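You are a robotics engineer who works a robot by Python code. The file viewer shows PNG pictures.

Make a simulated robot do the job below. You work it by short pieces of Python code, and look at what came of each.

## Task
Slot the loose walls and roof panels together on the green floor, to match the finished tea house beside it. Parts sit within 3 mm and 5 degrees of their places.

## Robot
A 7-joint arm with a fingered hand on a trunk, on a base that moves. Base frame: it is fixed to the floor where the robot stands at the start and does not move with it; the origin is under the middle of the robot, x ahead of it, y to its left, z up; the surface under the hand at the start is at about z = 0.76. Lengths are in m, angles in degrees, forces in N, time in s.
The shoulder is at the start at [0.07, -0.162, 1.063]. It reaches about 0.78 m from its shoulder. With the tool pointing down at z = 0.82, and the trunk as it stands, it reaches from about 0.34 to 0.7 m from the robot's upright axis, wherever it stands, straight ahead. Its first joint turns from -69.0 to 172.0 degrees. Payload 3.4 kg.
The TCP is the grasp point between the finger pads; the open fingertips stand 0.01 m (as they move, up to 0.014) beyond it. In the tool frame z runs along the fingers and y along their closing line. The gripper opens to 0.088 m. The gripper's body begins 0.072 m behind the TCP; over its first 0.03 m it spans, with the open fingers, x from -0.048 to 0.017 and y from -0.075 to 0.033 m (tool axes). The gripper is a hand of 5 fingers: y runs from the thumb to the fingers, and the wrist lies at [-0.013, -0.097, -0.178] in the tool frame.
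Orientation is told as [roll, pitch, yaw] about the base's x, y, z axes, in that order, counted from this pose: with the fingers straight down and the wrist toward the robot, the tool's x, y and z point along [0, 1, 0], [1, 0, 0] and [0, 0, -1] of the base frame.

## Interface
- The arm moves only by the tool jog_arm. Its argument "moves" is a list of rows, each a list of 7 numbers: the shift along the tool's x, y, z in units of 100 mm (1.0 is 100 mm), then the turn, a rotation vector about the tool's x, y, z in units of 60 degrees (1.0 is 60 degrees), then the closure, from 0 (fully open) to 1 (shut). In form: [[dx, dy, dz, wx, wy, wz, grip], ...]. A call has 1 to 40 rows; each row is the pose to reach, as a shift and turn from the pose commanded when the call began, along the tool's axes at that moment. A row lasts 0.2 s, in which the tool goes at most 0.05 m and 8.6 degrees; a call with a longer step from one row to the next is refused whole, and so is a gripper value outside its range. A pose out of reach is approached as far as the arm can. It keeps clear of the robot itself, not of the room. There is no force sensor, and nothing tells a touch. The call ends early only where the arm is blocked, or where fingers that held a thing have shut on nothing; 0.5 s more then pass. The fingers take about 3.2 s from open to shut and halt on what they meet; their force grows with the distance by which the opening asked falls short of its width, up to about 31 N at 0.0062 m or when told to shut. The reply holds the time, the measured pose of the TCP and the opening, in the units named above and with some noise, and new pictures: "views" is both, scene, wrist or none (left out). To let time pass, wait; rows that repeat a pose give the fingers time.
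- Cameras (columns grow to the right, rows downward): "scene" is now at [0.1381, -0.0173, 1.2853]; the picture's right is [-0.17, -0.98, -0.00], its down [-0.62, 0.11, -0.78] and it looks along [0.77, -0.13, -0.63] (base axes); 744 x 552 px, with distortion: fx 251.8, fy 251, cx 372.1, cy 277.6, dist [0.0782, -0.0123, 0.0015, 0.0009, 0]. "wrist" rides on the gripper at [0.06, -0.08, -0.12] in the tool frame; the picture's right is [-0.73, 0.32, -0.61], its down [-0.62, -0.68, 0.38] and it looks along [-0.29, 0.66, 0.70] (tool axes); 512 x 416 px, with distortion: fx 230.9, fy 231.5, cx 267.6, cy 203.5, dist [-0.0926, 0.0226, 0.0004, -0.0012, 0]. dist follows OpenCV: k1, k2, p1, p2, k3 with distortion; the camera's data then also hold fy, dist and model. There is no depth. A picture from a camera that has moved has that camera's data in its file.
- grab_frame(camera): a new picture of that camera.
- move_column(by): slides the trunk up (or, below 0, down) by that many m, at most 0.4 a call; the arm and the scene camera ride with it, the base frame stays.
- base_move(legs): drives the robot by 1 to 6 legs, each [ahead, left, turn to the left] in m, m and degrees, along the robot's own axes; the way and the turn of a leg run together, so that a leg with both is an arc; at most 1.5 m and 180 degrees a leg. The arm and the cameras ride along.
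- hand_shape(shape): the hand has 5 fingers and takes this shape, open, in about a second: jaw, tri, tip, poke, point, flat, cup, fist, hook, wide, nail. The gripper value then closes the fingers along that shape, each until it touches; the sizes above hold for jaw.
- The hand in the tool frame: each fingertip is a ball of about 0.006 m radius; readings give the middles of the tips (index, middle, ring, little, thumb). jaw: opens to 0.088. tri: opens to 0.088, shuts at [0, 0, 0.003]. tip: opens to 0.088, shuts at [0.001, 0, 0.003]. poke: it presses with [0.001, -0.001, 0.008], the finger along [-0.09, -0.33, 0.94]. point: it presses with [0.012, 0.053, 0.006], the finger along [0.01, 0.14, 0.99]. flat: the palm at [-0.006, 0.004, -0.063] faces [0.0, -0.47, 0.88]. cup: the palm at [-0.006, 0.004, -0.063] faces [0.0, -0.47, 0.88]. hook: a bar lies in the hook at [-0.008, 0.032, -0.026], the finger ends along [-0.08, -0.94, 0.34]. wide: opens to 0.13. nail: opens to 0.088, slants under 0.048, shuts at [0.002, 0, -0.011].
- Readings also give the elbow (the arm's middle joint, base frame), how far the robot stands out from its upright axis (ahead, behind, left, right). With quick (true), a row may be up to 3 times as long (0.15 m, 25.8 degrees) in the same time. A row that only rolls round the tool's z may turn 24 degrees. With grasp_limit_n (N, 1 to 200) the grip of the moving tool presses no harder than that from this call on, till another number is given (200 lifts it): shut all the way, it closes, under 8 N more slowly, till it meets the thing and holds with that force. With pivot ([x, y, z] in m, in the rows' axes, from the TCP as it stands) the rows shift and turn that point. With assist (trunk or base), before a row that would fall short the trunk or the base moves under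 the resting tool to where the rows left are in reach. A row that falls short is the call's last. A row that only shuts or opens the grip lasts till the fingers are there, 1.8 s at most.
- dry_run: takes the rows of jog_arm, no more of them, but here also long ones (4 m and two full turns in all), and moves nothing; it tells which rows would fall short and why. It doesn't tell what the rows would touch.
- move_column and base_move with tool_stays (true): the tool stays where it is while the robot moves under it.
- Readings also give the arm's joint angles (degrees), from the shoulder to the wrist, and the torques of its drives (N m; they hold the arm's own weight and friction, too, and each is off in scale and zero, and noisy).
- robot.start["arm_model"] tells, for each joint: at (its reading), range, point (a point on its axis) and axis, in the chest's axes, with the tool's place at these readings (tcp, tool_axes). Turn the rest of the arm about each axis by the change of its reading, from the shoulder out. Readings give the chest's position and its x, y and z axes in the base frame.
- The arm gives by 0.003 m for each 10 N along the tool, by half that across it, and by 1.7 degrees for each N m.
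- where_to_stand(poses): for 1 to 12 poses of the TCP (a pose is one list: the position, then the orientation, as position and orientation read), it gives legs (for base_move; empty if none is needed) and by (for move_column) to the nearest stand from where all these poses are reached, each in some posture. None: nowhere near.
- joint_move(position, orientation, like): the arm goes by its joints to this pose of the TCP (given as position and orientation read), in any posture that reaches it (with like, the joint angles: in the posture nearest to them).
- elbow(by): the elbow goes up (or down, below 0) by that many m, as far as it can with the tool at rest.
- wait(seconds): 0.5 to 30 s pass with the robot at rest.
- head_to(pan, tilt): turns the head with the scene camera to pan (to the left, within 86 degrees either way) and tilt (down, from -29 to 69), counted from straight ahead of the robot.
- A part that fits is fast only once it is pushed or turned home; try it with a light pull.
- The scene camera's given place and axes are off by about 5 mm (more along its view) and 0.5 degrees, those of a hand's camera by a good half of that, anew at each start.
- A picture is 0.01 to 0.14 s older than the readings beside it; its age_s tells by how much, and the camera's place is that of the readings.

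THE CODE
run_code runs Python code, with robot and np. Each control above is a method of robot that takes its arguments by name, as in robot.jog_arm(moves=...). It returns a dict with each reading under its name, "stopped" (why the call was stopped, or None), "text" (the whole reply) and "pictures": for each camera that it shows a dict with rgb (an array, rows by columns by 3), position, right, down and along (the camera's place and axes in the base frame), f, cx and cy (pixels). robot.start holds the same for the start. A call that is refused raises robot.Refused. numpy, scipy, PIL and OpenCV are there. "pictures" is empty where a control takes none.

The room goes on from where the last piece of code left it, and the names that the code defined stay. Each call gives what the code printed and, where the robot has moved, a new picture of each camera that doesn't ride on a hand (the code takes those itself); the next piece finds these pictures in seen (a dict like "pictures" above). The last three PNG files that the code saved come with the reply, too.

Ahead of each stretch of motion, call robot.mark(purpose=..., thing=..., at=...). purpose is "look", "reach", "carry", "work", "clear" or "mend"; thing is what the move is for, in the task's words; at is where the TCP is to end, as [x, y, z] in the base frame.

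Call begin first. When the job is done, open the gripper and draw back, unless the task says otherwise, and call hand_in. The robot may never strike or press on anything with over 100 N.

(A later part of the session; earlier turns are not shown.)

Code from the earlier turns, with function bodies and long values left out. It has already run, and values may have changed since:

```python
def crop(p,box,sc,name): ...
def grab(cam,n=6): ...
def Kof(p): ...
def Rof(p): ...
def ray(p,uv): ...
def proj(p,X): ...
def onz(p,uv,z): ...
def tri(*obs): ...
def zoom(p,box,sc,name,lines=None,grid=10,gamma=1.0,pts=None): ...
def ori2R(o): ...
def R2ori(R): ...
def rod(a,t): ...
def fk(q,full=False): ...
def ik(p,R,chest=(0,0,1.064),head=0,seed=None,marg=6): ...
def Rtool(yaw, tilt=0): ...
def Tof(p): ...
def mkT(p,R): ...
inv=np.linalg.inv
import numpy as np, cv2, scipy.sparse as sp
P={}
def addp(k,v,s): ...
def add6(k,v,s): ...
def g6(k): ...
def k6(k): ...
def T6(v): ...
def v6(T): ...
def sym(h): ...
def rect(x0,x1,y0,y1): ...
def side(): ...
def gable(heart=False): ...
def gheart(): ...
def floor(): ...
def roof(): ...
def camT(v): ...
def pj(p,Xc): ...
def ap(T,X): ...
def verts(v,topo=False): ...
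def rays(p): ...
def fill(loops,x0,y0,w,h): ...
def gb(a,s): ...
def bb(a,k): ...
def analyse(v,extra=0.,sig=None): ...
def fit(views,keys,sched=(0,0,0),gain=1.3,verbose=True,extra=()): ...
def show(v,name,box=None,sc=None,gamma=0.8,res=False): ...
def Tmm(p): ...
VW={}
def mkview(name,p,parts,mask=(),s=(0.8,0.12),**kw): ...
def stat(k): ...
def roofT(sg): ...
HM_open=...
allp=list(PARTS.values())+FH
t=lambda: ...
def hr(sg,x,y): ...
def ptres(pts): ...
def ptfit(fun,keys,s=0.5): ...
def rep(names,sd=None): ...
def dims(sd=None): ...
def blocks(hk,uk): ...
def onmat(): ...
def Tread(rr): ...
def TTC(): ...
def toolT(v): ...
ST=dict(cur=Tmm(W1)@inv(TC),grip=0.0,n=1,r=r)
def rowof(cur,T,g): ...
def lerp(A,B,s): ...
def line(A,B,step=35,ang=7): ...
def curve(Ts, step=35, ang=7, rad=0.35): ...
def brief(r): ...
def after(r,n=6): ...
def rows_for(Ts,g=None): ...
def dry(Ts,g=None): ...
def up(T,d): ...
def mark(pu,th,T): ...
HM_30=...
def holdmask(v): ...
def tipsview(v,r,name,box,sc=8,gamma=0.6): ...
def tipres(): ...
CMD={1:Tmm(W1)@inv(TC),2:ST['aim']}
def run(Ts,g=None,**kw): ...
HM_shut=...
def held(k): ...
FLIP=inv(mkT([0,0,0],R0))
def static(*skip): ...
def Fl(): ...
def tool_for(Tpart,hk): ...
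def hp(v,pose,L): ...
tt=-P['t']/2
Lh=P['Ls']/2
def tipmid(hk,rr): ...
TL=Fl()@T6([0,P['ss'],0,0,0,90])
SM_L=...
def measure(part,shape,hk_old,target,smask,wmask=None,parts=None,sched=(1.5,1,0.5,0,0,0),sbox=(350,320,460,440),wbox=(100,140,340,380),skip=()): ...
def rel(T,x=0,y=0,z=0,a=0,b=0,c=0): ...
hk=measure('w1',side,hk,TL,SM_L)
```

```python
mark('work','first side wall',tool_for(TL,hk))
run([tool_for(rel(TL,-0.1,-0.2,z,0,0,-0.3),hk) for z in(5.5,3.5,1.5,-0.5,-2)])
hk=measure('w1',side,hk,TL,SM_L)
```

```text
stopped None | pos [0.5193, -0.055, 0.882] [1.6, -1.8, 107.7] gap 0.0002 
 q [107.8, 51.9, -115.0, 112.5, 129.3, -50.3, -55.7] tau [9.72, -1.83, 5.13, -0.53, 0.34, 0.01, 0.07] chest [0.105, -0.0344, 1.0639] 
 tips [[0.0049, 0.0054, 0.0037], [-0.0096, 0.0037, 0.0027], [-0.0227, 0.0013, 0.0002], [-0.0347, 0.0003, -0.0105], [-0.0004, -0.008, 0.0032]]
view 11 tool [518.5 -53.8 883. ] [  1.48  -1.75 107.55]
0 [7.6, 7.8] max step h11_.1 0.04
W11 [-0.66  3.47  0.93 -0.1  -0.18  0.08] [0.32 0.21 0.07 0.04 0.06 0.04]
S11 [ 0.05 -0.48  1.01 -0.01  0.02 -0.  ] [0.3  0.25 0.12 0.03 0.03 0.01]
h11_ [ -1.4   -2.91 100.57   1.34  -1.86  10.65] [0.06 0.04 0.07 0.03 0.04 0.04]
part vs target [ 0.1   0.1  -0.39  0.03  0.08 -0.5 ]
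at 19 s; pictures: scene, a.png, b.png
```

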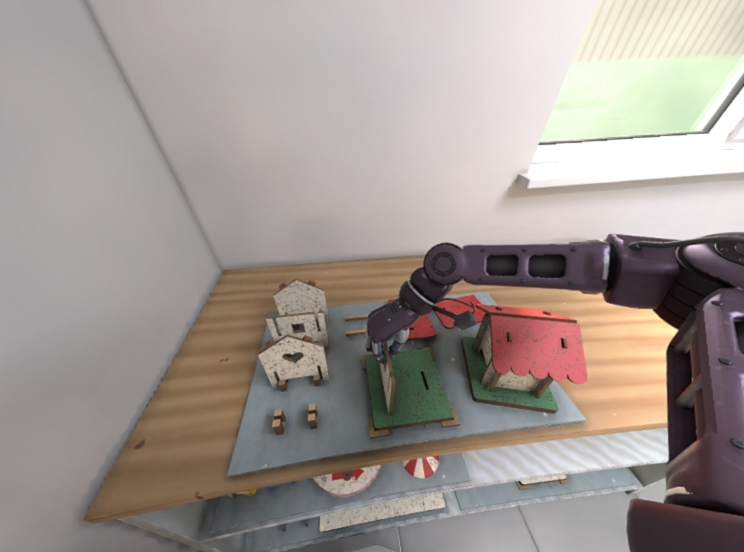

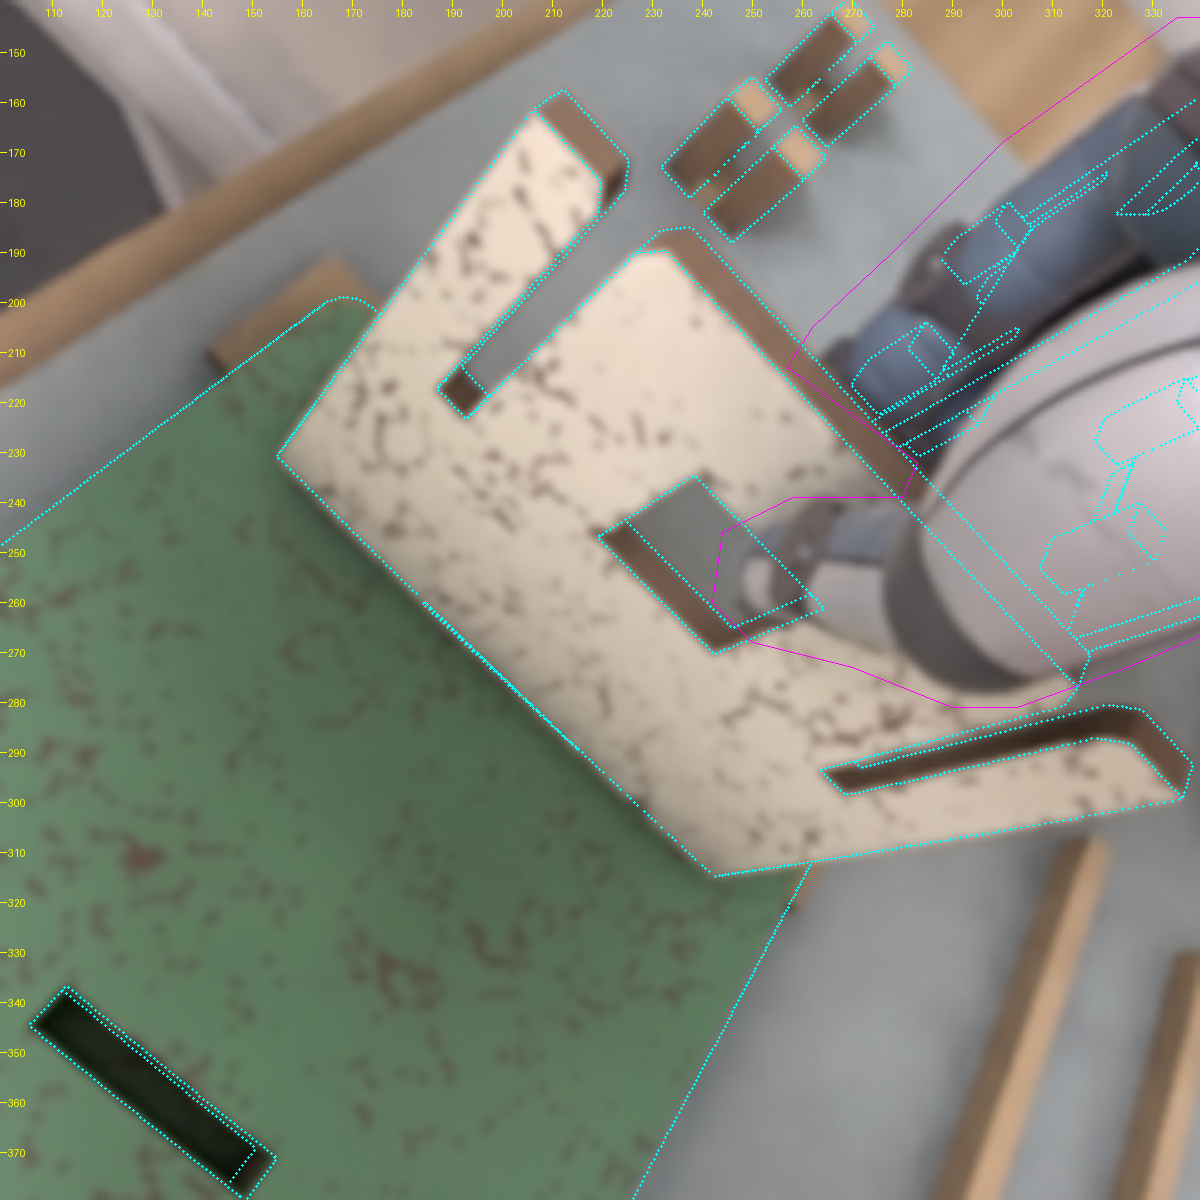

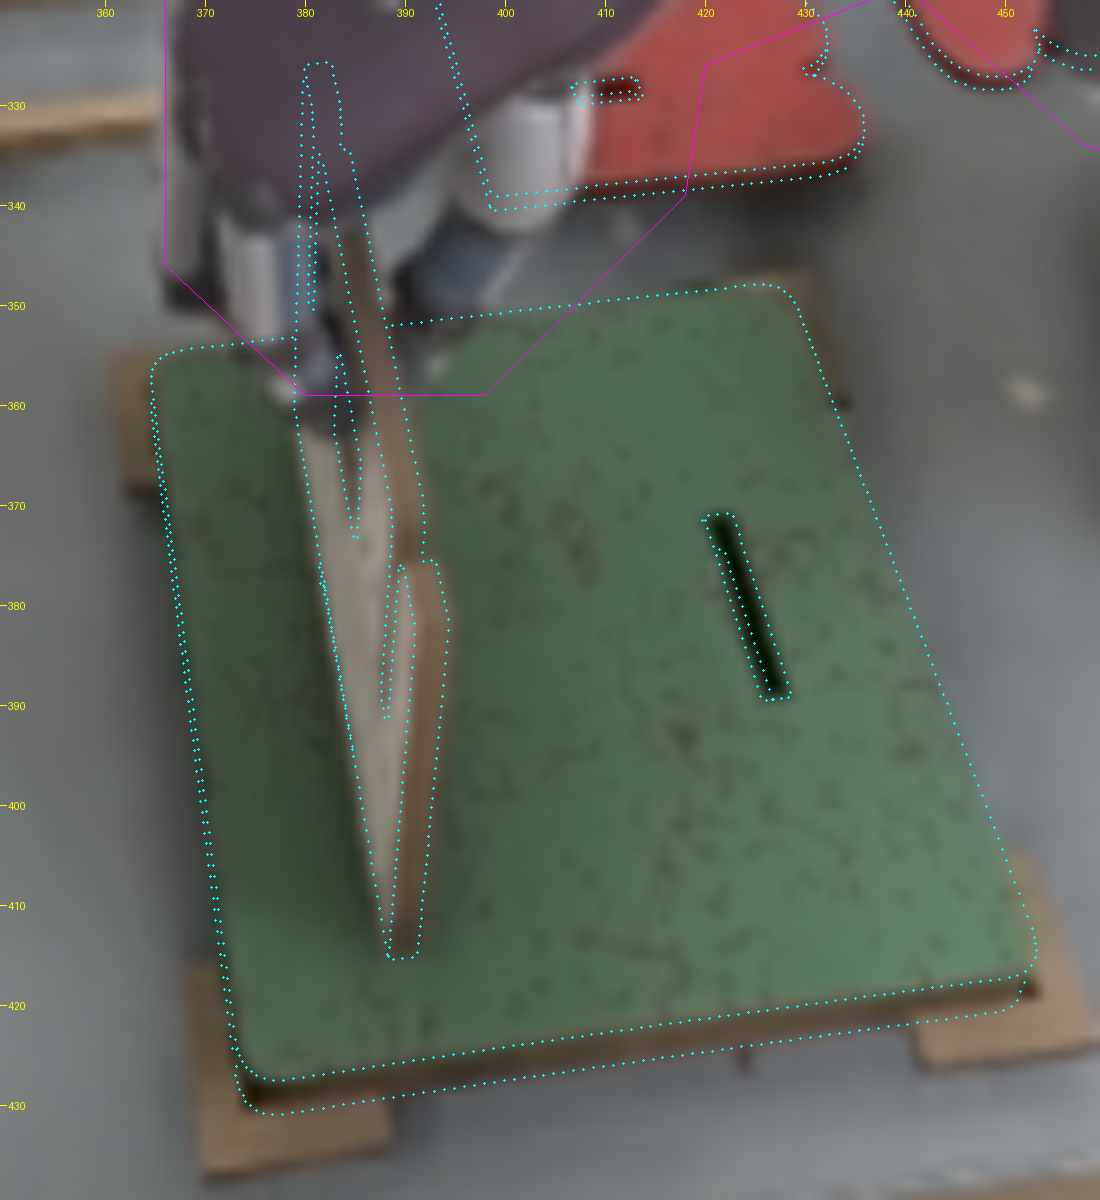

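```python
c=ST['cur']
run([up(c,-2.5),up(c,-2.5),up(c,0.5)])
c=ST['cur']
mark('clear','first side wall',up(c,70))
run([c,up(c,15),up(c,40),up(c,70)],[0.6,0.55,0.4,0.2])
addp('td',8.8,0.3)
def placed(k,shape,T,s=(1,1,1,2,2,2)):
    add6(k,v6(inv(Fl())@T),s);return (k,shape,lambda v:Fl()@T6(g6(k)))
allp=[q for q in allp if q[0]!='w1']+[placed('pL',side,TL,(1,1,.3,3,3,2))]
def look(keys,wmask,smask=None,sched=(1.5,1,0.5,0,0,0),parts=None,sbox=(340,290,480,440),wbox=(60,100,400,400)):
    n=ST['n'];ps=parts or static()
    v=mkview('W%d'%n,ST['W'],ps,[wmask],s=(2.5,.2));vv=[v];ks=k6(v['name'])+sum([k6(k) for k in keys],[])
    if smask is not None:
        s=mkview('S%d'%n,ST['S'],ps,[smask],s=(1.5,.15));vv.append(s);ks+=k6(s['name'])
    fit(vv,ks,sched=sched[:-1],gain=1.15,verbose=False);sd=fit(vv,ks,sched=(0,),gain=1.1)
    rep([x['name'] for x in vv]+list(keys),sd);ST['cur']=toolT(v);print('tool',np.round(ST['cur'][:3,3],2),np.round(R2ori(ST['cur'][:3,:3]),2),'cmd-tool',np.round(ST['cmd'][:3,3]-ST['cur'][:3,3],2))
    show(v,'a.png',box=wbox)
    if smask is not None: show(s,'b.png',box=sbox)
look(['pL'],HM_open,[(340,230),(340,325),(420,335),(500,320),(500,230)])
```

```text
stopped None | pos [0.5192, -0.0553, 0.882] [1.6, -1.8, 107.7] gap 0.0002 
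 q [107.7, 52.0, -114.9, 112.6, 129.2, -50.5, -55.6] tau [9.82, -2.19, 4.57, -0.44, 0.33, 0.06, 0.18] chest [0.1051, -0.0343, 1.0638] 
 tips [[0.0049, 0.0054, 0.0037], [-0.0106, 0.0046, 0.004], [-0.0227, 0.0013, 0.0002], [-0.0363, 0.0002, -0.0109], [-0.0004, -0.008, 0.0032]]
view 12 tool [518.3 -54.1 883. ] [  1.51  -1.74 107.54]
stopped None | pos [0.5176, -0.0545, 0.9525] [1.6, -1.8, 107.7] gap 0.0716 
 q [115.7, 52.1, -110.8, 111.3, 135.2, -58.5, -52.0] tau [9.89, -2.18, 5.33, -1.43, 0.42, 0.18, 0.12] chest [0.1057, -0.0342, 1.0638] 
 tips [[0.005, 0.0412, 0.0035], [-0.0089, 0.0403, 0.0038], [-0.0238, 0.0409, -0.0004], [-0.0346, 0.0401, -0.0119], [0.0003, -0.0415, 0.0027]]
view 13 tool [518.1 -53.3 953.8] [  1.5   -1.63 107.61]
0 [7.1, 7.8] max step W13.0 0.02
W13 [-0.13  1.69 -0.76 -0.14 -0.    0.06] [0.38 0.28 0.12 0.04 0.06 0.04]
S13 [-0.07 -0.16  0.28  0.03  0.02 -0.01] [0.31 0.26 0.12 0.03 0.03 0.01]
pL [-0.49 42.71 -0.09 -0.01 -0.03 89.59] [0.12 0.07 0.2  0.1  0.06 0.06]
tool [519.58 -54.88 953.43] [  1.5   -1.54 107.49] cmd-tool [ 1.3  -1.81 -2.85]
at 22 s; pictures: scene, a.png, b.png
```

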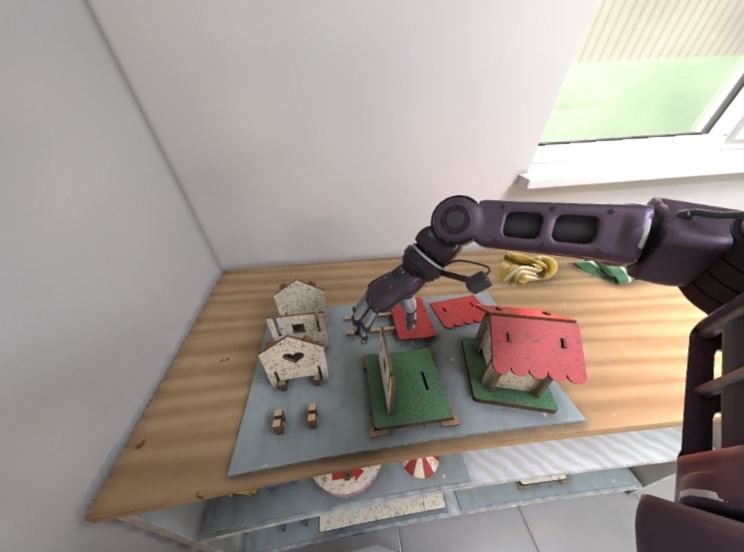

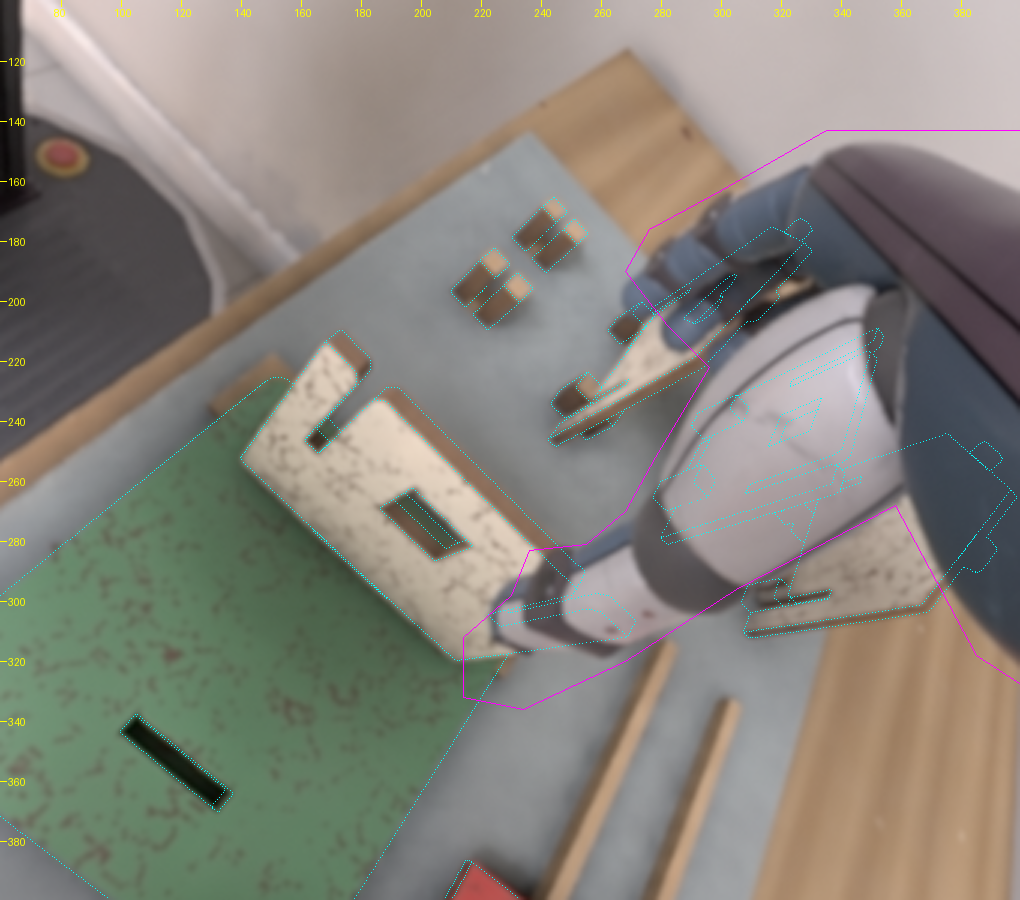

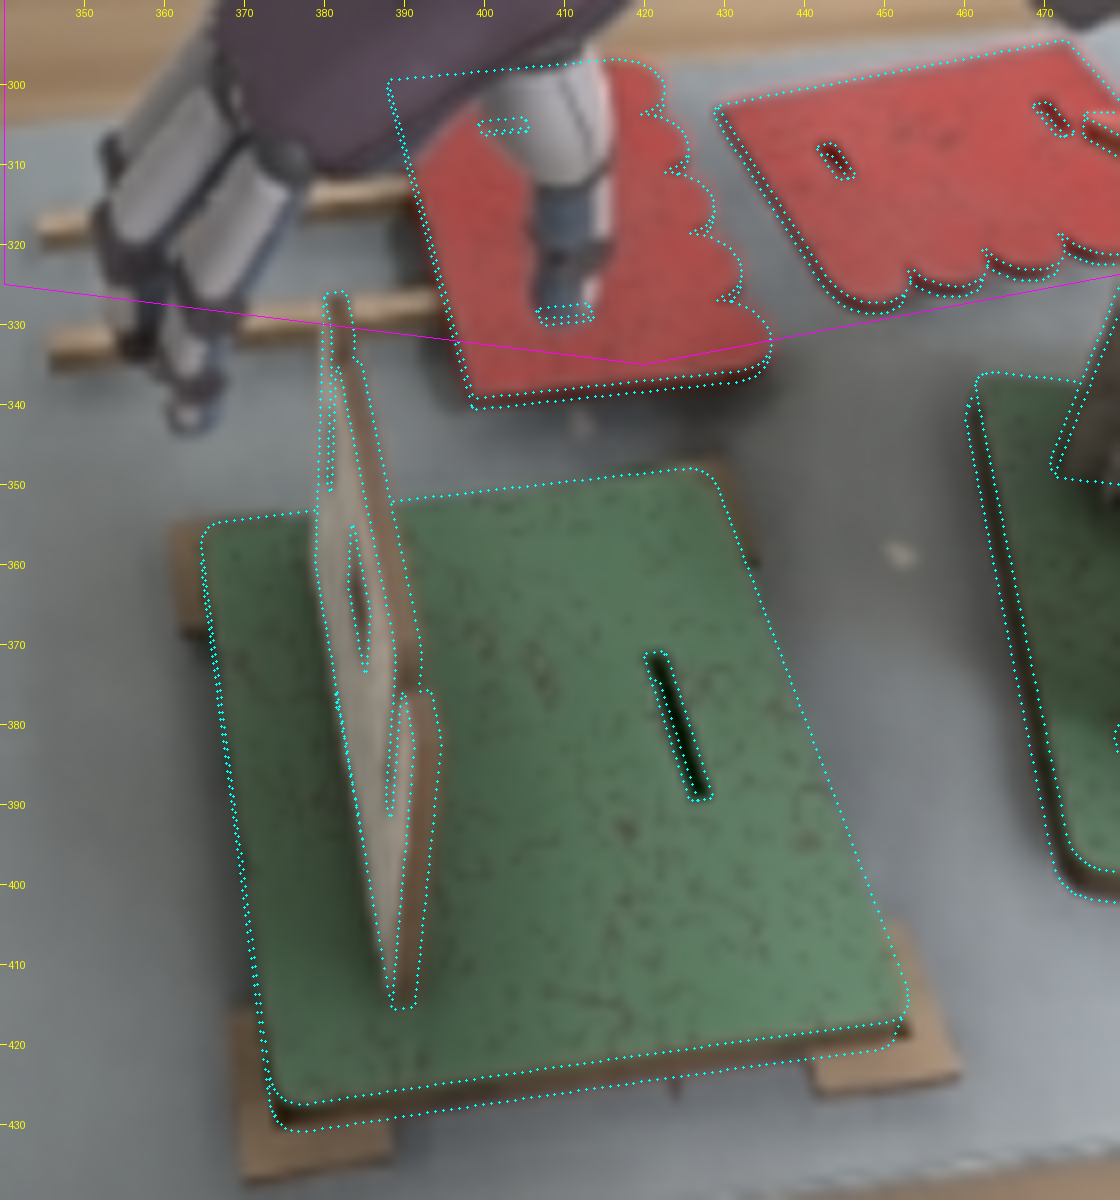

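```python
g=g6('w2');G2=mkT([g[0],g[1],g[2]+P['Hs']-13],Rtool(g[5]))
mark('reach','second side wall',G2)
r=robot.hand_shape(shape='tri');brief(r);ST['grip']=0
c=ST['cur']
Ts=curve([c,up(G2,95),up(G2,34)],step=30,ang=8,rad=0.3)
dry(Ts,0.55);run(Ts,0.55)
look(['w2'],HM_30,wbox=(100,100,400,400))
```

```text
stopped None | pos [0.5177, -0.0544, 0.952] [1.6, -1.8, 107.5] gap 0.0823 
 q [115.6, 52.1, -110.8, 111.3, 135.2, -58.5, -52.0] tau [10.13, -2.26, 5.34, -1.55, 0.3, 0.32, 0.1] chest [0.1058, -0.0343, 1.0638] 
 tips [[0.0062, 0.0482, 0.0028], [-0.008, 0.0487, 0.0044], [-0.0209, -0.006, -0.0441], [-0.0317, -0.0063, -0.0472], [0.0003, -0.0503, 0.0005]]
every row is in reach
fingertips at the last pose, as now bent (base frame): [[0.662, 0.147, 0.906], [0.665, 0.132, 0.905], [0.612, 0.112, 0.953], [0.612, 0.102, 0.956], [0.565, 0.128, 0.908]]
stopped None | pos [0.613, 0.1344, 0.9089] [0.1, 0.2, 7.7] gap 0.0398 
 q [116.8, 4.1, -119.2, 94.4, 76.3, -62.6, 97.9] tau [13.3, 2.29, 4.25, -2.2, -0.41, -0.01, 0.09] chest [0.1048, -0.0315, 1.0643] 
 tips [[0.0076, 0.0254, 0.0033], [-0.0065, 0.026, 0.0037], [-0.0208, -0.0059, -0.0468], [-0.031, -0.0065, -0.0525], [-0.0002, -0.026, 0.0018]]
view 14 tool [614.7 135.2 909.8] [0.05 0.31 7.79]
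0 [9.6] max step W14.0 0.3
W14 [-0.86  0.56 -0.49  0.78 -0.06  0.25] [0.12 0.11 0.07 0.02 0.03 0.02]
w2 [617.34 133.29 776.33   0.03  -1.95   7.44] [0.17 0.17 0.35 0.1  0.08 0.1 ]
tool [614.99 137.02 909.87] [ 0.5  -0.29  8.11] cmd-tool [ 2.38 -5.03 -1.67]
at 27 s; pictures: scene, a.png
```

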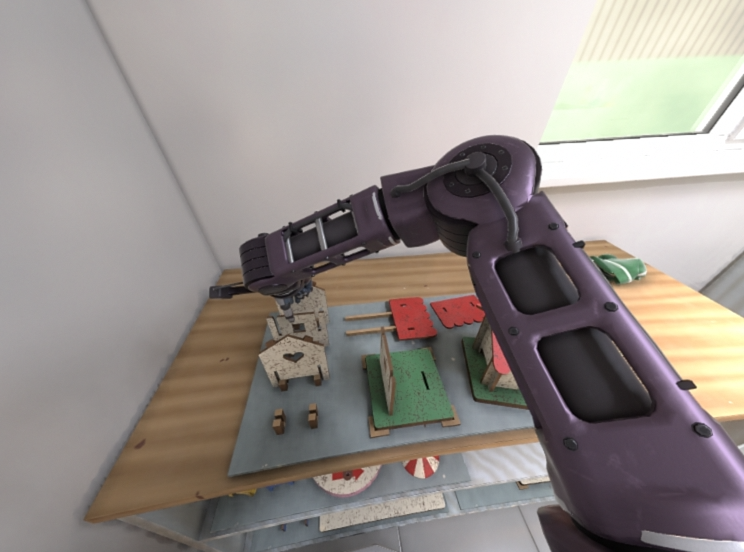

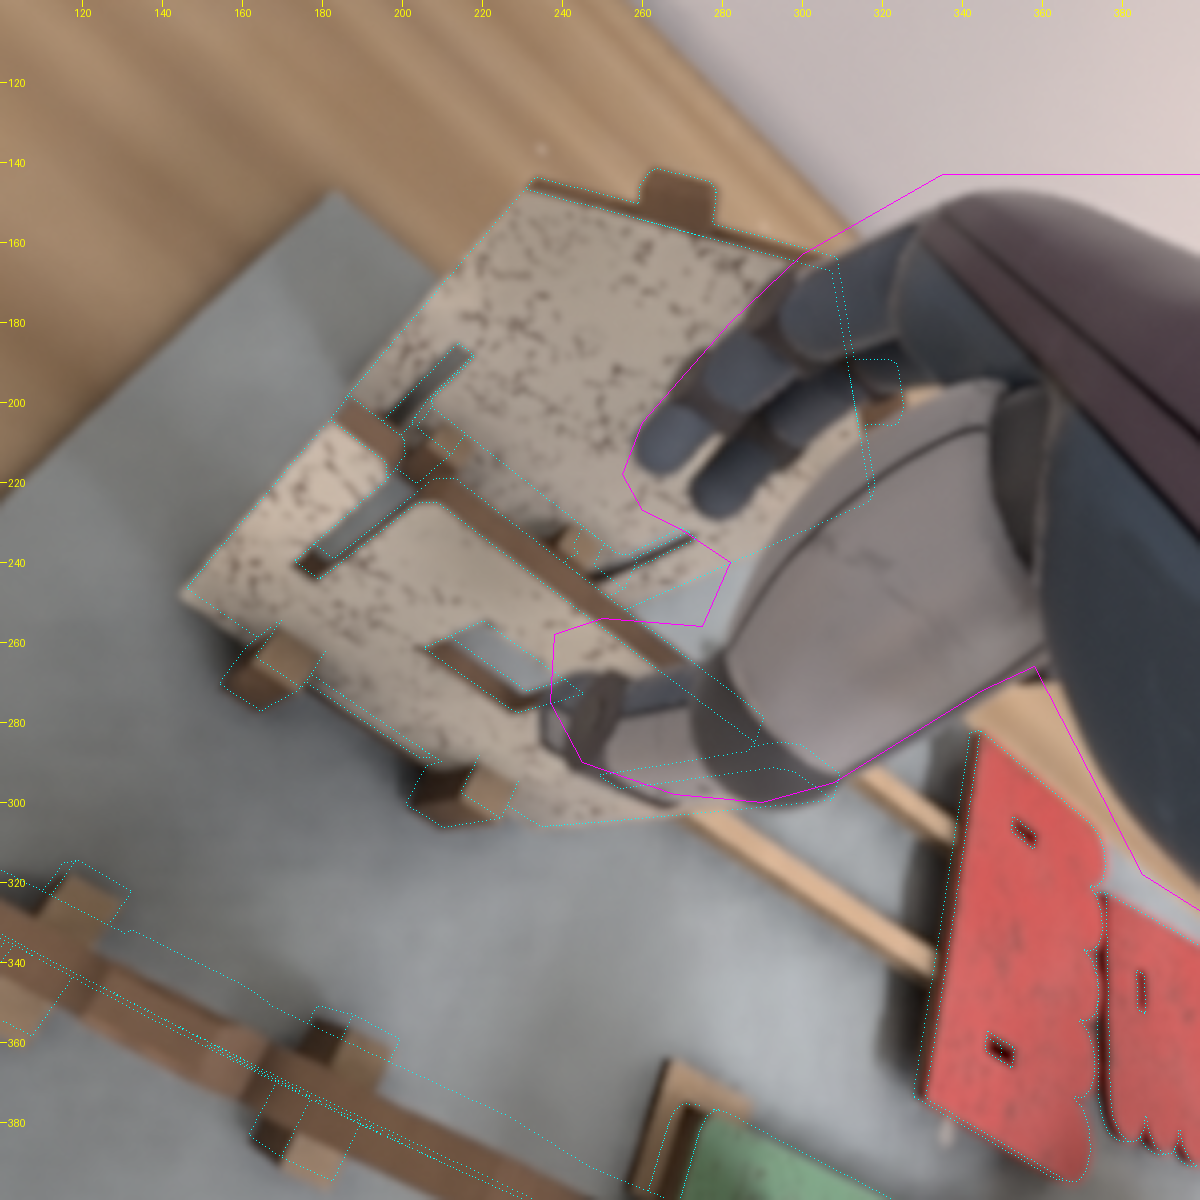

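```python
def set6(k,v):
    for a,x in zip(k6(k),v): P[a]=float(x)
set6('w2',[617.37,133.15,773.36,-0.12,-0.01,7.49])
HM_40=[(254,214),(258,200),(280,176),(300,160),(335,143),(512,143),(512,416),(420,416),(420,340),(385,318),(358,270),(345,275),(312,298),(290,306),(262,303),(240,296),(230,285),(233,268),(250,263),(275,262),(280,243),(268,232),(258,223)]
def look(keys,wmask,smask=None,sched=(1,0.5,0,0,0),parts=None,sbox=(340,290,480,440),wbox=(60,100,400,400),init=None):
    n=ST['n'];ps=parts or static()
    v=mkview('W%d'%n,ST['W'],ps,[wmask],s=(2.5,.2));vv=[v];ks=k6(v['name'])+sum([k6(k) for k in keys],[])
    if init is not None: set6(v['name'],init)
    fit([v],k6(v['name'])[:3],sched=(3,2,2,1),gain=1.4,verbose=False)
    if smask is not None:
        s=mkview('S%d'%n,ST['S'],ps,[smask],s=(1.5,.15));vv.append(s);ks+=k6(s['name'])
    fit(vv,ks,sched=sched[:-1],gain=1.15,verbose=False);sd=fit(vv,ks,sched=(0,),gain=1.1)
    rep([x['name'] for x in vv]+list(keys),sd);ST['cur']=toolT(v);print('tool',np.round(ST['cur'][:3,3],2),np.round(R2ori(ST['cur'][:3,:3]),2),'cmd-tool',np.round(ST['cmd'][:3,3]-ST['cur'][:3,3],2))
    show(v,'a.png',box=wbox)
    if smask is not None: show(s,'b.png',box=sbox)
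look([],HM_40,wbox=(100,100,400,400),init=[-2,-2.5,2.4])
```

```text
0 [7.3] max step W14.0 0.01
W14 [-0.98 -2.91  3.16  0.13 -0.09  0.11] [0.06 0.05 0.03 0.01 0.01 0.01]
tool [618.26 137.7  908.07] [0.22 0.25 7.83] cmd-tool [-0.9  -5.72  0.12]
at 27 s; pictures: a.png
```

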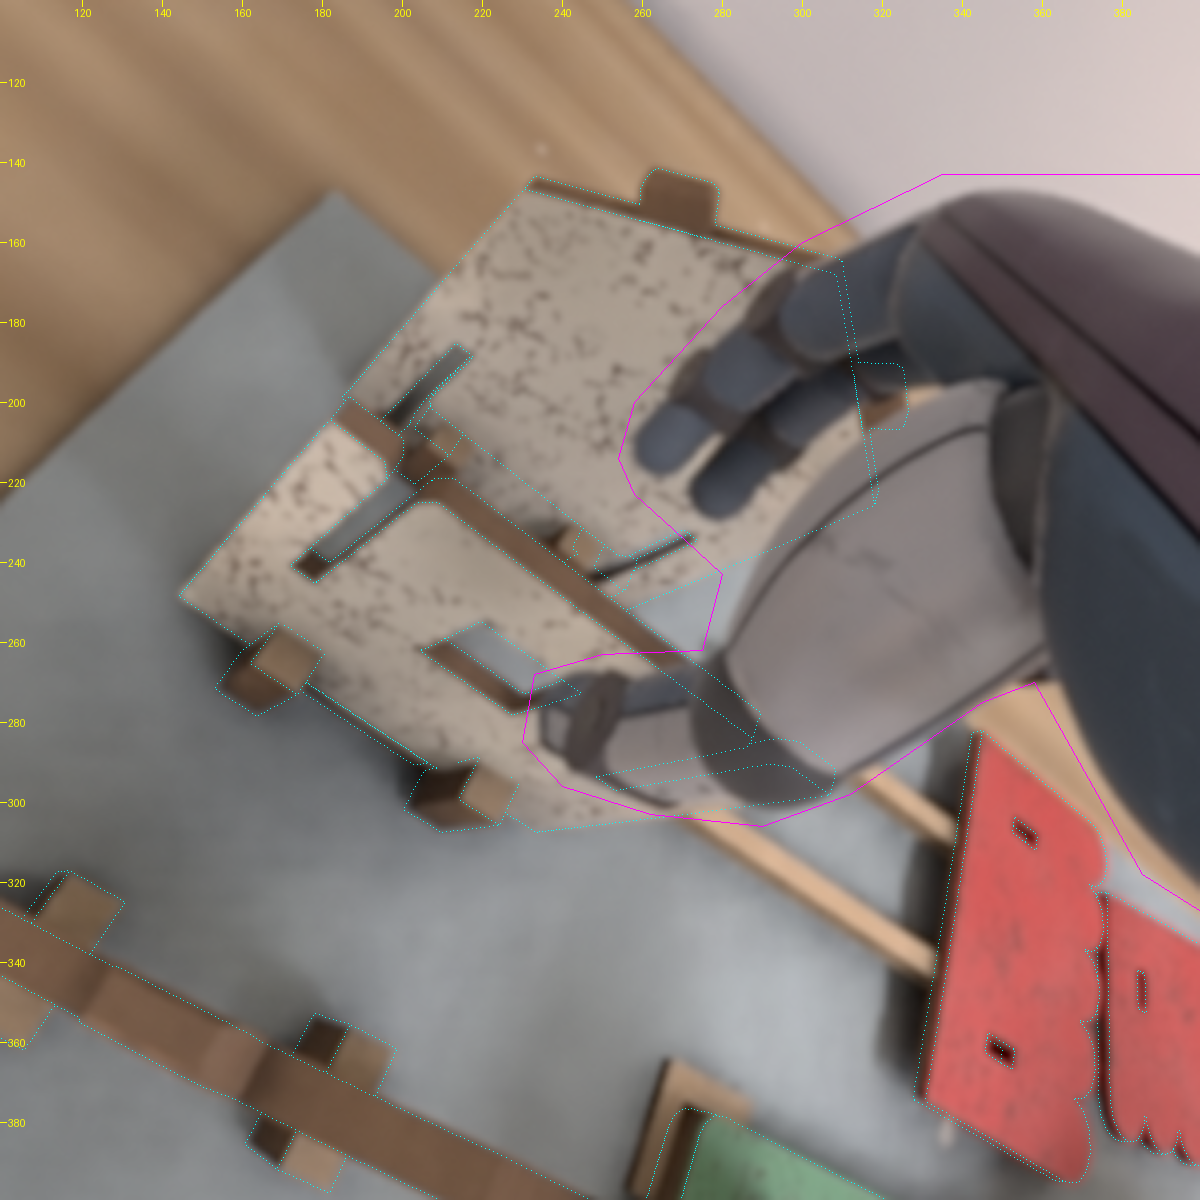

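```python
G2=mkT([617.37+0.7,133.15,773.36+P['Hs']-13],Rtool(7.5))
Ts=curve([ST['cur'],up(G2,18),G2],step=14)
run(Ts+[G2,G2],[0.6]*len(Ts)+[1,1],grasp_limit_n=12)
add6('h2',v6(inv(G2)@T6(g6('w2'))@inv(FLIP)),[4,4,4,3,3,3])
hk=measure('w2',side,'h2',T6(g6('w2')),None)
```

```text
stopped None | pos [0.6162, 0.1309, 0.8786] [0.1, -0.3, 7.8] gap 0.0 
 q [111.5, 5.4, -118.5, 95.6, 69.5, -64.2, 100.7] tau [13.0, 1.83, 4.7, -1.8, -0.5, -0.09, 0.07] chest [0.1049, -0.0315, 1.0641] 
 tips [[0.007, 0.007, 0.0039], [-0.0069, 0.0065, 0.0038], [-0.0211, -0.006, -0.0508], [-0.0297, -0.0068, -0.0559], [-0.0004, -0.0073, 0.0028]]
view 15 tool [615.9 131.  879.3] [ 0.06 -0.12  7.76]
0 [7.2] max step h15_.1 0.08
W15 [-0.79 -2.27  3.29  0.18 -0.04  0.14] [0.07 0.05 0.03 0.01 0.02 0.01]
h15_ [ -0.08  -2.83 104.22   1.64  -0.24   0.29] [0.1  0.05 0.12 0.03 0.05 0.05]
part vs target [-0.29 -0.19 -0.11  0.11  1.39  0.  ]
at 31 s; pictures: scene, a.png
```

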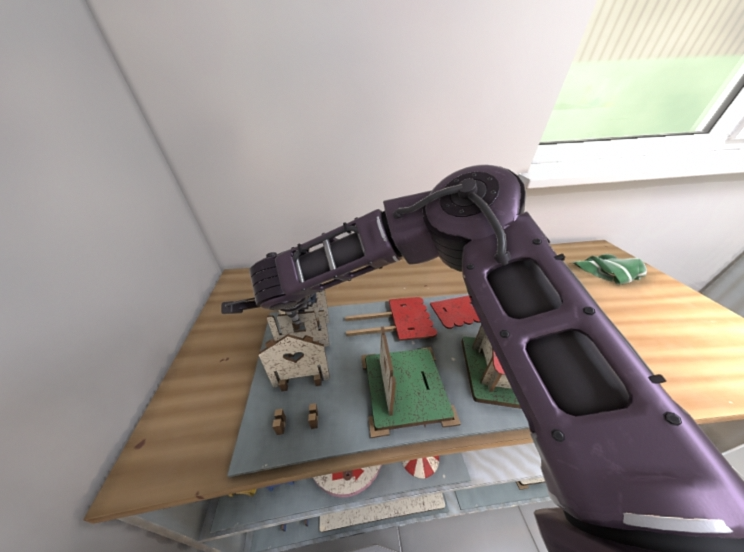

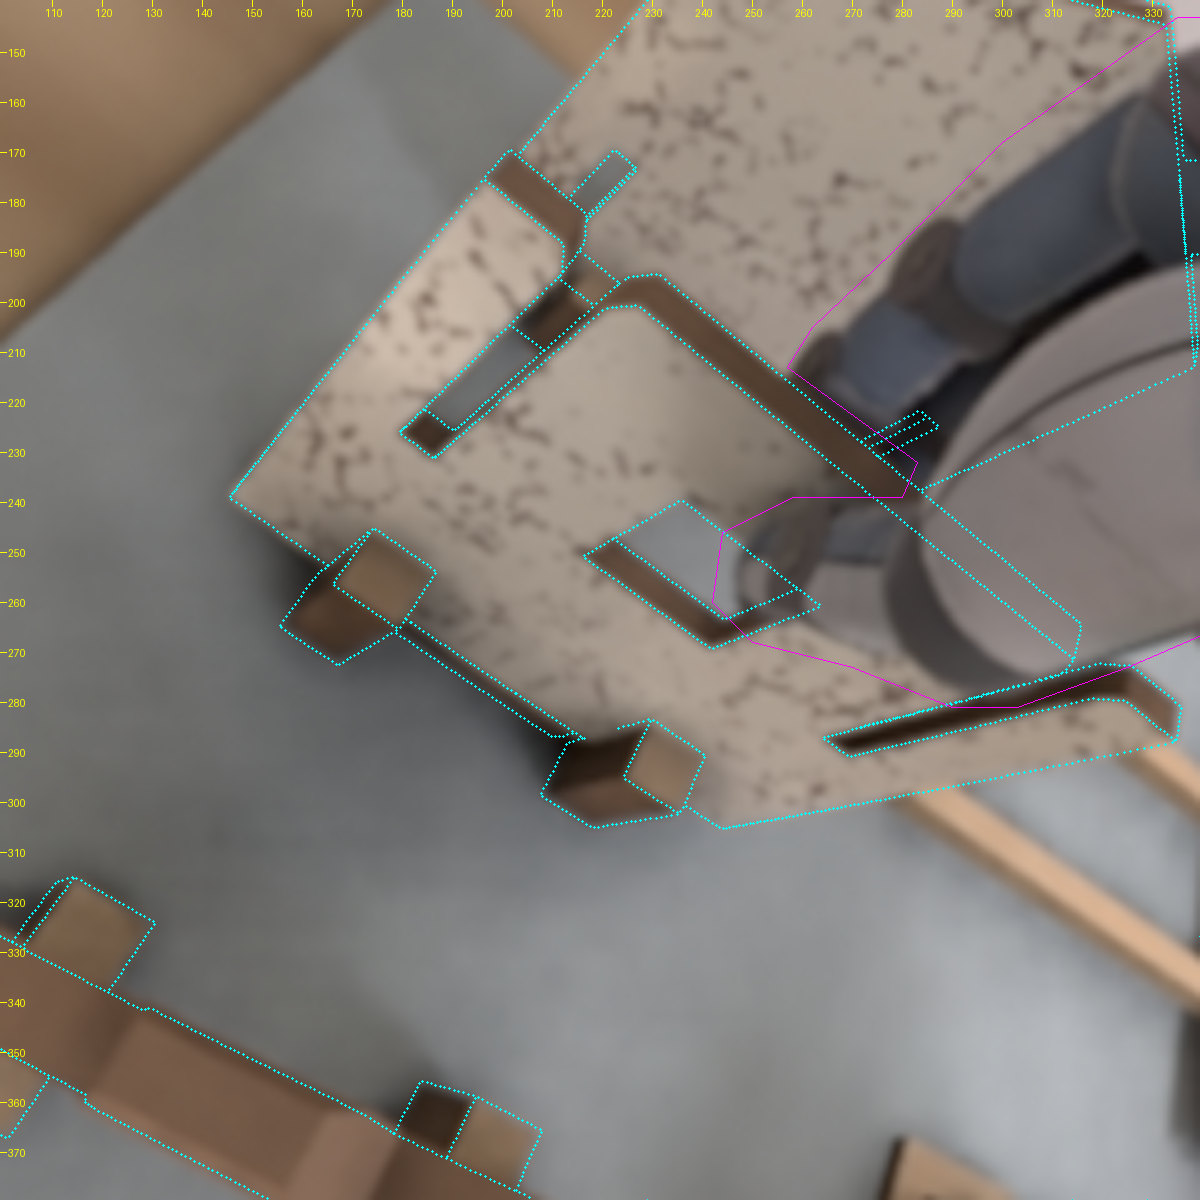

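```python
from scipy.spatial import cKDTree
def cloud(shape,T,step=4):
    out=[]
    for loops,w0,w1,M,fc in shape():
        L=loops[0];lo=L.min(0);hi=L.max(0);n=np.ceil((hi-lo)/step).astype(int)+1
        m=fill([(l-lo)/step for l in loops],0,0,n[0],n[1]);yy,xx=np.nonzero(m);pts=[np.c_[xx,yy]*step+lo]
        for l in loops:
            for a,b in zip(l,np.roll(l,-1,0)): pts.append(np.linspace(a,b,int(np.linalg.norm(b-a)/step*2)+2))
        pts=np.concatenate(pts)
        for w in np.linspace(w0,w1,int((w1-w0)/6)+2): out.append(ap(T@M,np.c_[pts,np.full(len(pts),w)]))
    return np.concatenate(out)
def clearance(Ts,shape,hk,skip):
    trees=[(q[0],cKDTree(cloud(q[1],q[2](None)))) for q in static(*skip)];c=cloud(shape,T6(g6(hk))@FLIP,6)
    print([min((round(float(t.query(ap(T,c))[0].min())),n) for n,t in trees) for T in Ts])
TR=Fl()@T6([0,-P['ss'],0,0,0,90])
H=tool_for(up(TR,24),hk);c=ST['cur']
a=up(c,158);b=up(H,128)
Ts=line(c,up(c,30),15)+curve([up(c,30),a,b,H],step=32,ang=7.8,rad=0.33)
clearance(Ts,side,hk,['w2']);print(len(Ts));dry(Ts)
```

```text
[(1, 'bw2'), (3, 'bw2'), (27, 'bw2'), (58, 'bw2'), (75, 'gh'), (60, 'gh'), (43, 'gh'), (27, 'gh'), (20, 'gh'), (32, 'gh'), (40, 'pL'), (27, 'pL'), (26, 'pL'), (27, 'pL'), (40, 'pL'), (59, 'pL'), (79, 'pL'), (78, 'fl_'), (47, 'fl_'), (15, 'fl_')]
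20
every row is in reach
fingertips at the last pose, as now bent (base frame): [[0.517, -0.139, 0.907], [0.531, -0.137, 0.908], [0.547, -0.148, 0.961], [0.556, -0.148, 0.966], [0.526, -0.151, 0.907]]
at 31 s; pictures: scene
```

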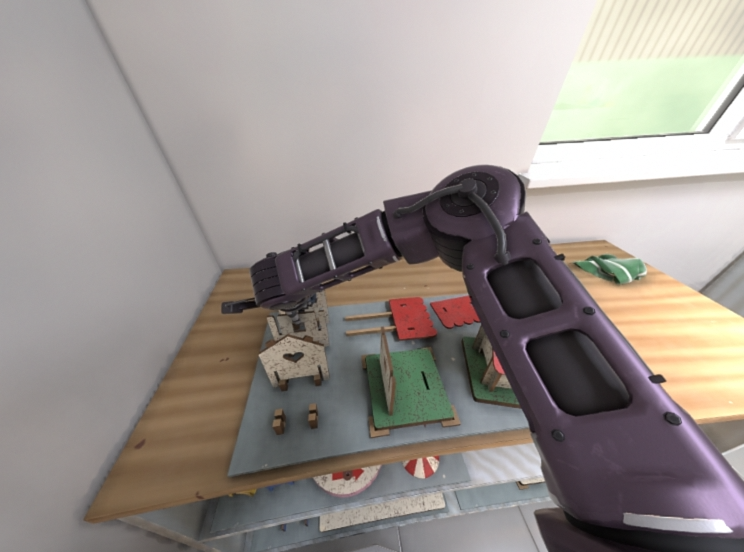

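```python
a=up(c,175);a[0,3]+=12
Ts=line(c,up(c,30),15)+curve([up(c,30),a,b,H],step=32,ang=7.8,rad=0.33)
clearance(Ts,side,hk,['w2'])
mark('carry','second side wall',tool_for(TR,hk))
run(Ts)
zoom(ST['W'],(60,100,400,400),3,'a.png',grid=20,gamma=0.8)
zoom(ST['S'],(360,290,510,440),7,'b.png',gamma=0.8)
```

```text
[(1, 'bw2'), (3, 'bw2'), (26, 'bw2'), (56, 'bw2'), (68, 'g2'), (69, 'g2'), (67, 'gh'), (49, 'gh'), (39, 'gh'), (34, 'gh'), (45, 'gh'), (43, 'pL'), (33, 'pL'), (32, 'pL'), (32, 'pL'), (44, 'pL'), (63, 'pL'), (79, 'pL'), (76, 'fl_'), (46, 'fl_'), (15, 'fl_')]
stopped None | pos [0.5231, -0.1428, 0.9103] [0.4, -1.4, 97.4] gap 0.0 
 q [99.4, 70.6, -96.5, 115.5, 122.2, -64.0, -49.4] tau [8.73, -0.53, 5.55, -0.1, 0.31, 0.37, 0.13] chest [0.1053, -0.033, 1.0643] 
 tips [[0.0072, 0.0054, 0.0043], [-0.0084, 0.0068, 0.0023], [-0.0208, -0.0042, -0.0555], [-0.0312, -0.0046, -0.0592], [0.0003, -0.0079, 0.0026]]
view 16 tool [ 523.8 -142.3  911.5] [ 0.37 -1.31 97.46]
at 35 s; pictures: scene, a.png, b.png
```

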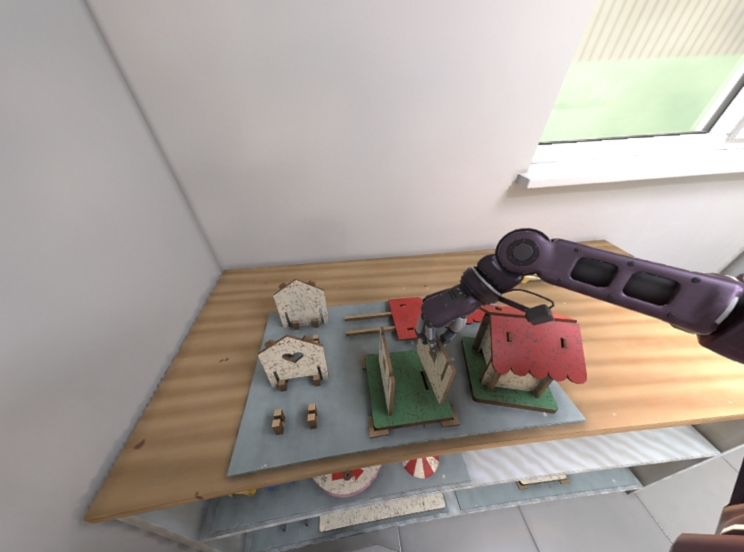

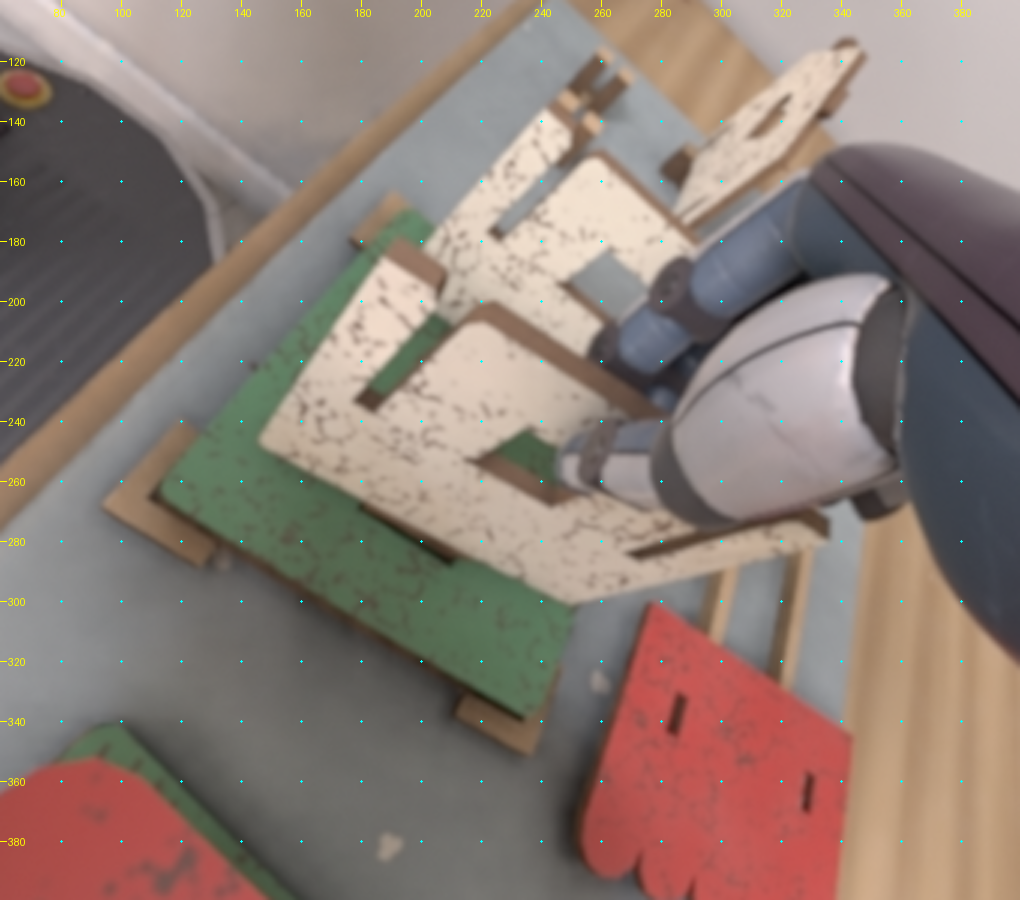

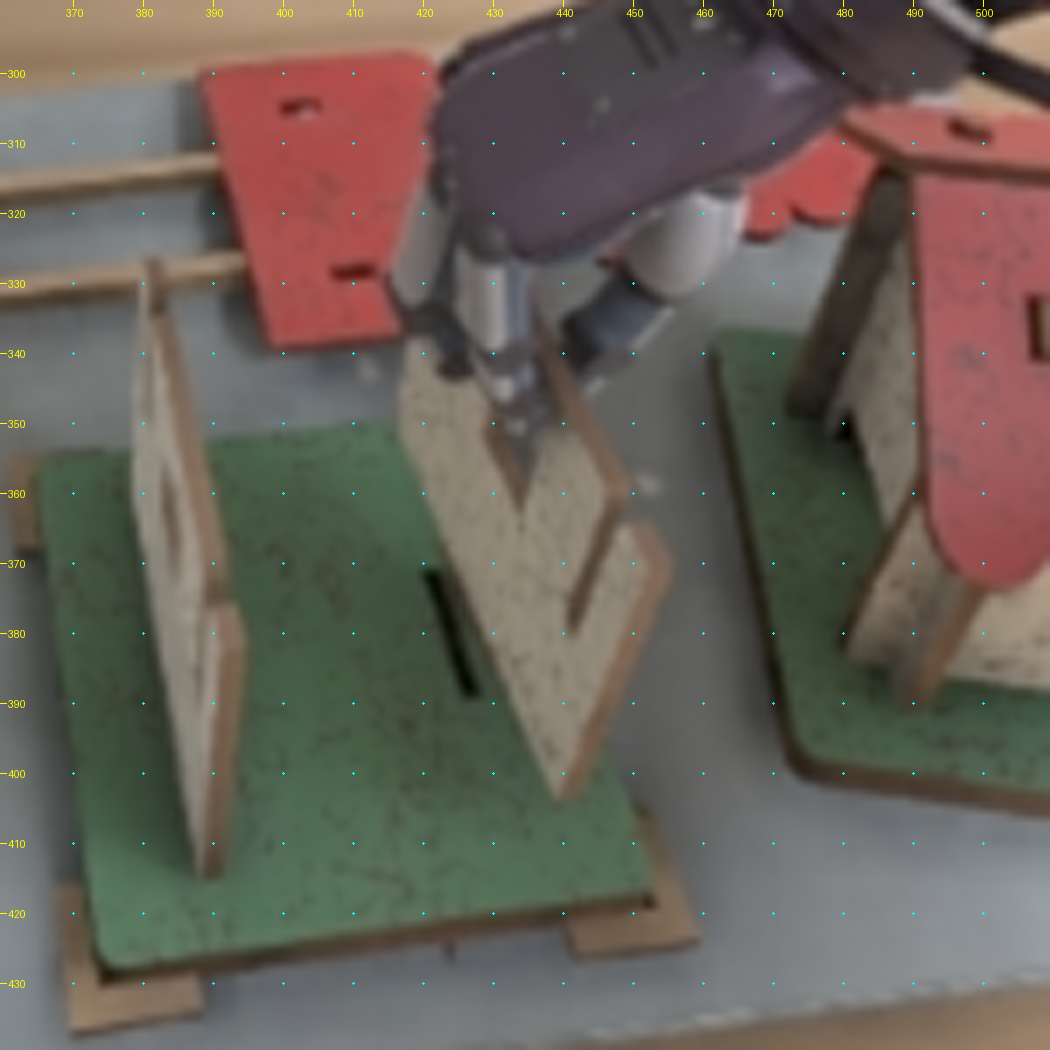

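```python
def measure(part,shape,hk_old,target,smask,wmask=None,parts=None,sched=(1.5,1,0.5,0,0,0),sbox=(350,320,460,440),wbox=(100,140,340,380),skip=(),pts=None,init=None,spts=None,pics=True):
    n=ST['n'];hk='h%d_'%n;add6(hk,g6(hk_old),[4,4,3,4,4,5])
    ps=(parts if parts is not None else static(part))+[(part,shape,held(hk))]
    v=mkview('W%d'%n,ST['W'],ps,[wmask or HM_shut],s=(2.5,.2),skip=list(skip))
    prev=[k for k in VW if k[0]=='W' and k!=v['name']][-1]
    set6(v['name'],g6(prev)[:3] if init is None else init)
    vv=[v];keys=k6(v['name'])+k6(hk)
    if smask is not None:
        s=mkview('S%d'%n,ST['S'],ps,[smask],s=(1.5,.15),wv=v['name'],dep=[v['name']],skip=list(skip));vv.append(s);keys+=k6(s['name'])
    if pts: ptfit(lambda:hp(v,held(hk),pts),k6(hk),s=0.3)
    if init is not None: fit([v],k6(v['name'])[:3],sched=(3,2,2,1),gain=1.4,verbose=False)
    fit(vv,keys,sched=sched[:-1],gain=1.2,verbose=False);sd=fit(vv,keys,sched=(0,),gain=1.1)
    rep([x['name'] for x in vv]+[hk],sd);ST['cur']=toolT(v);ST['hk']=hk
    print('part vs target',np.round(v6(inv(target)@held(hk)(v)),2),'cmd-tool',np.round(ST['cmd'][:3,3]-ST['cur'][:3,3],2))
    if pics:
        show(v,'a.png',box=wbox,sc=4)
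        if smask is not None: show(s,'b.png',box=sbox,sc=6)
    return hk
SM_R=[(418,290),(412,330),(420,346),(432,357),(448,346),(470,322),(485,308),(520,315),(530,330),(560,325),(600,230),(440,230)]
hk=measure('w2',side,hk,TR,SM_R,pts=[((tt,Lh,0),(145,246.5)),((tt,-Lh,0),(249,301.5)),((tt,Lh,P['Hs']),(187,184.5)),((tt,-Lh,P['Hs']),(336,279.5)),((tt,P['gs'],P['hs']),(180.5,235))],init=[-1,2.5,0],sbox=(360,310,480,440))
```

```text
rms px 0.23366338808971834 max 0.39673941594128337
0 [7.3, 8.2] max step h16_.2 0.02
W16 [-0.07  3.25 -1.59  0.02 -0.07  0.18] [0.08 0.06 0.04 0.01 0.02 0.01]
S16 [ 0.22 -0.43  0.92  0.    0.01  0.01] [0.25 0.24 0.11 0.03 0.02 0.01]
h16_ [ -3.66  -2.19 105.21   1.26  -2.4   -5.32] [0.07 0.03 0.08 0.02 0.04 0.03]
part vs target [-3.88  2.83 25.91 -1.98 -0.12  5.29] cmd-tool [ 1.89 -0.2  -0.86]
at 35 s; pictures: a.png, b.png
```

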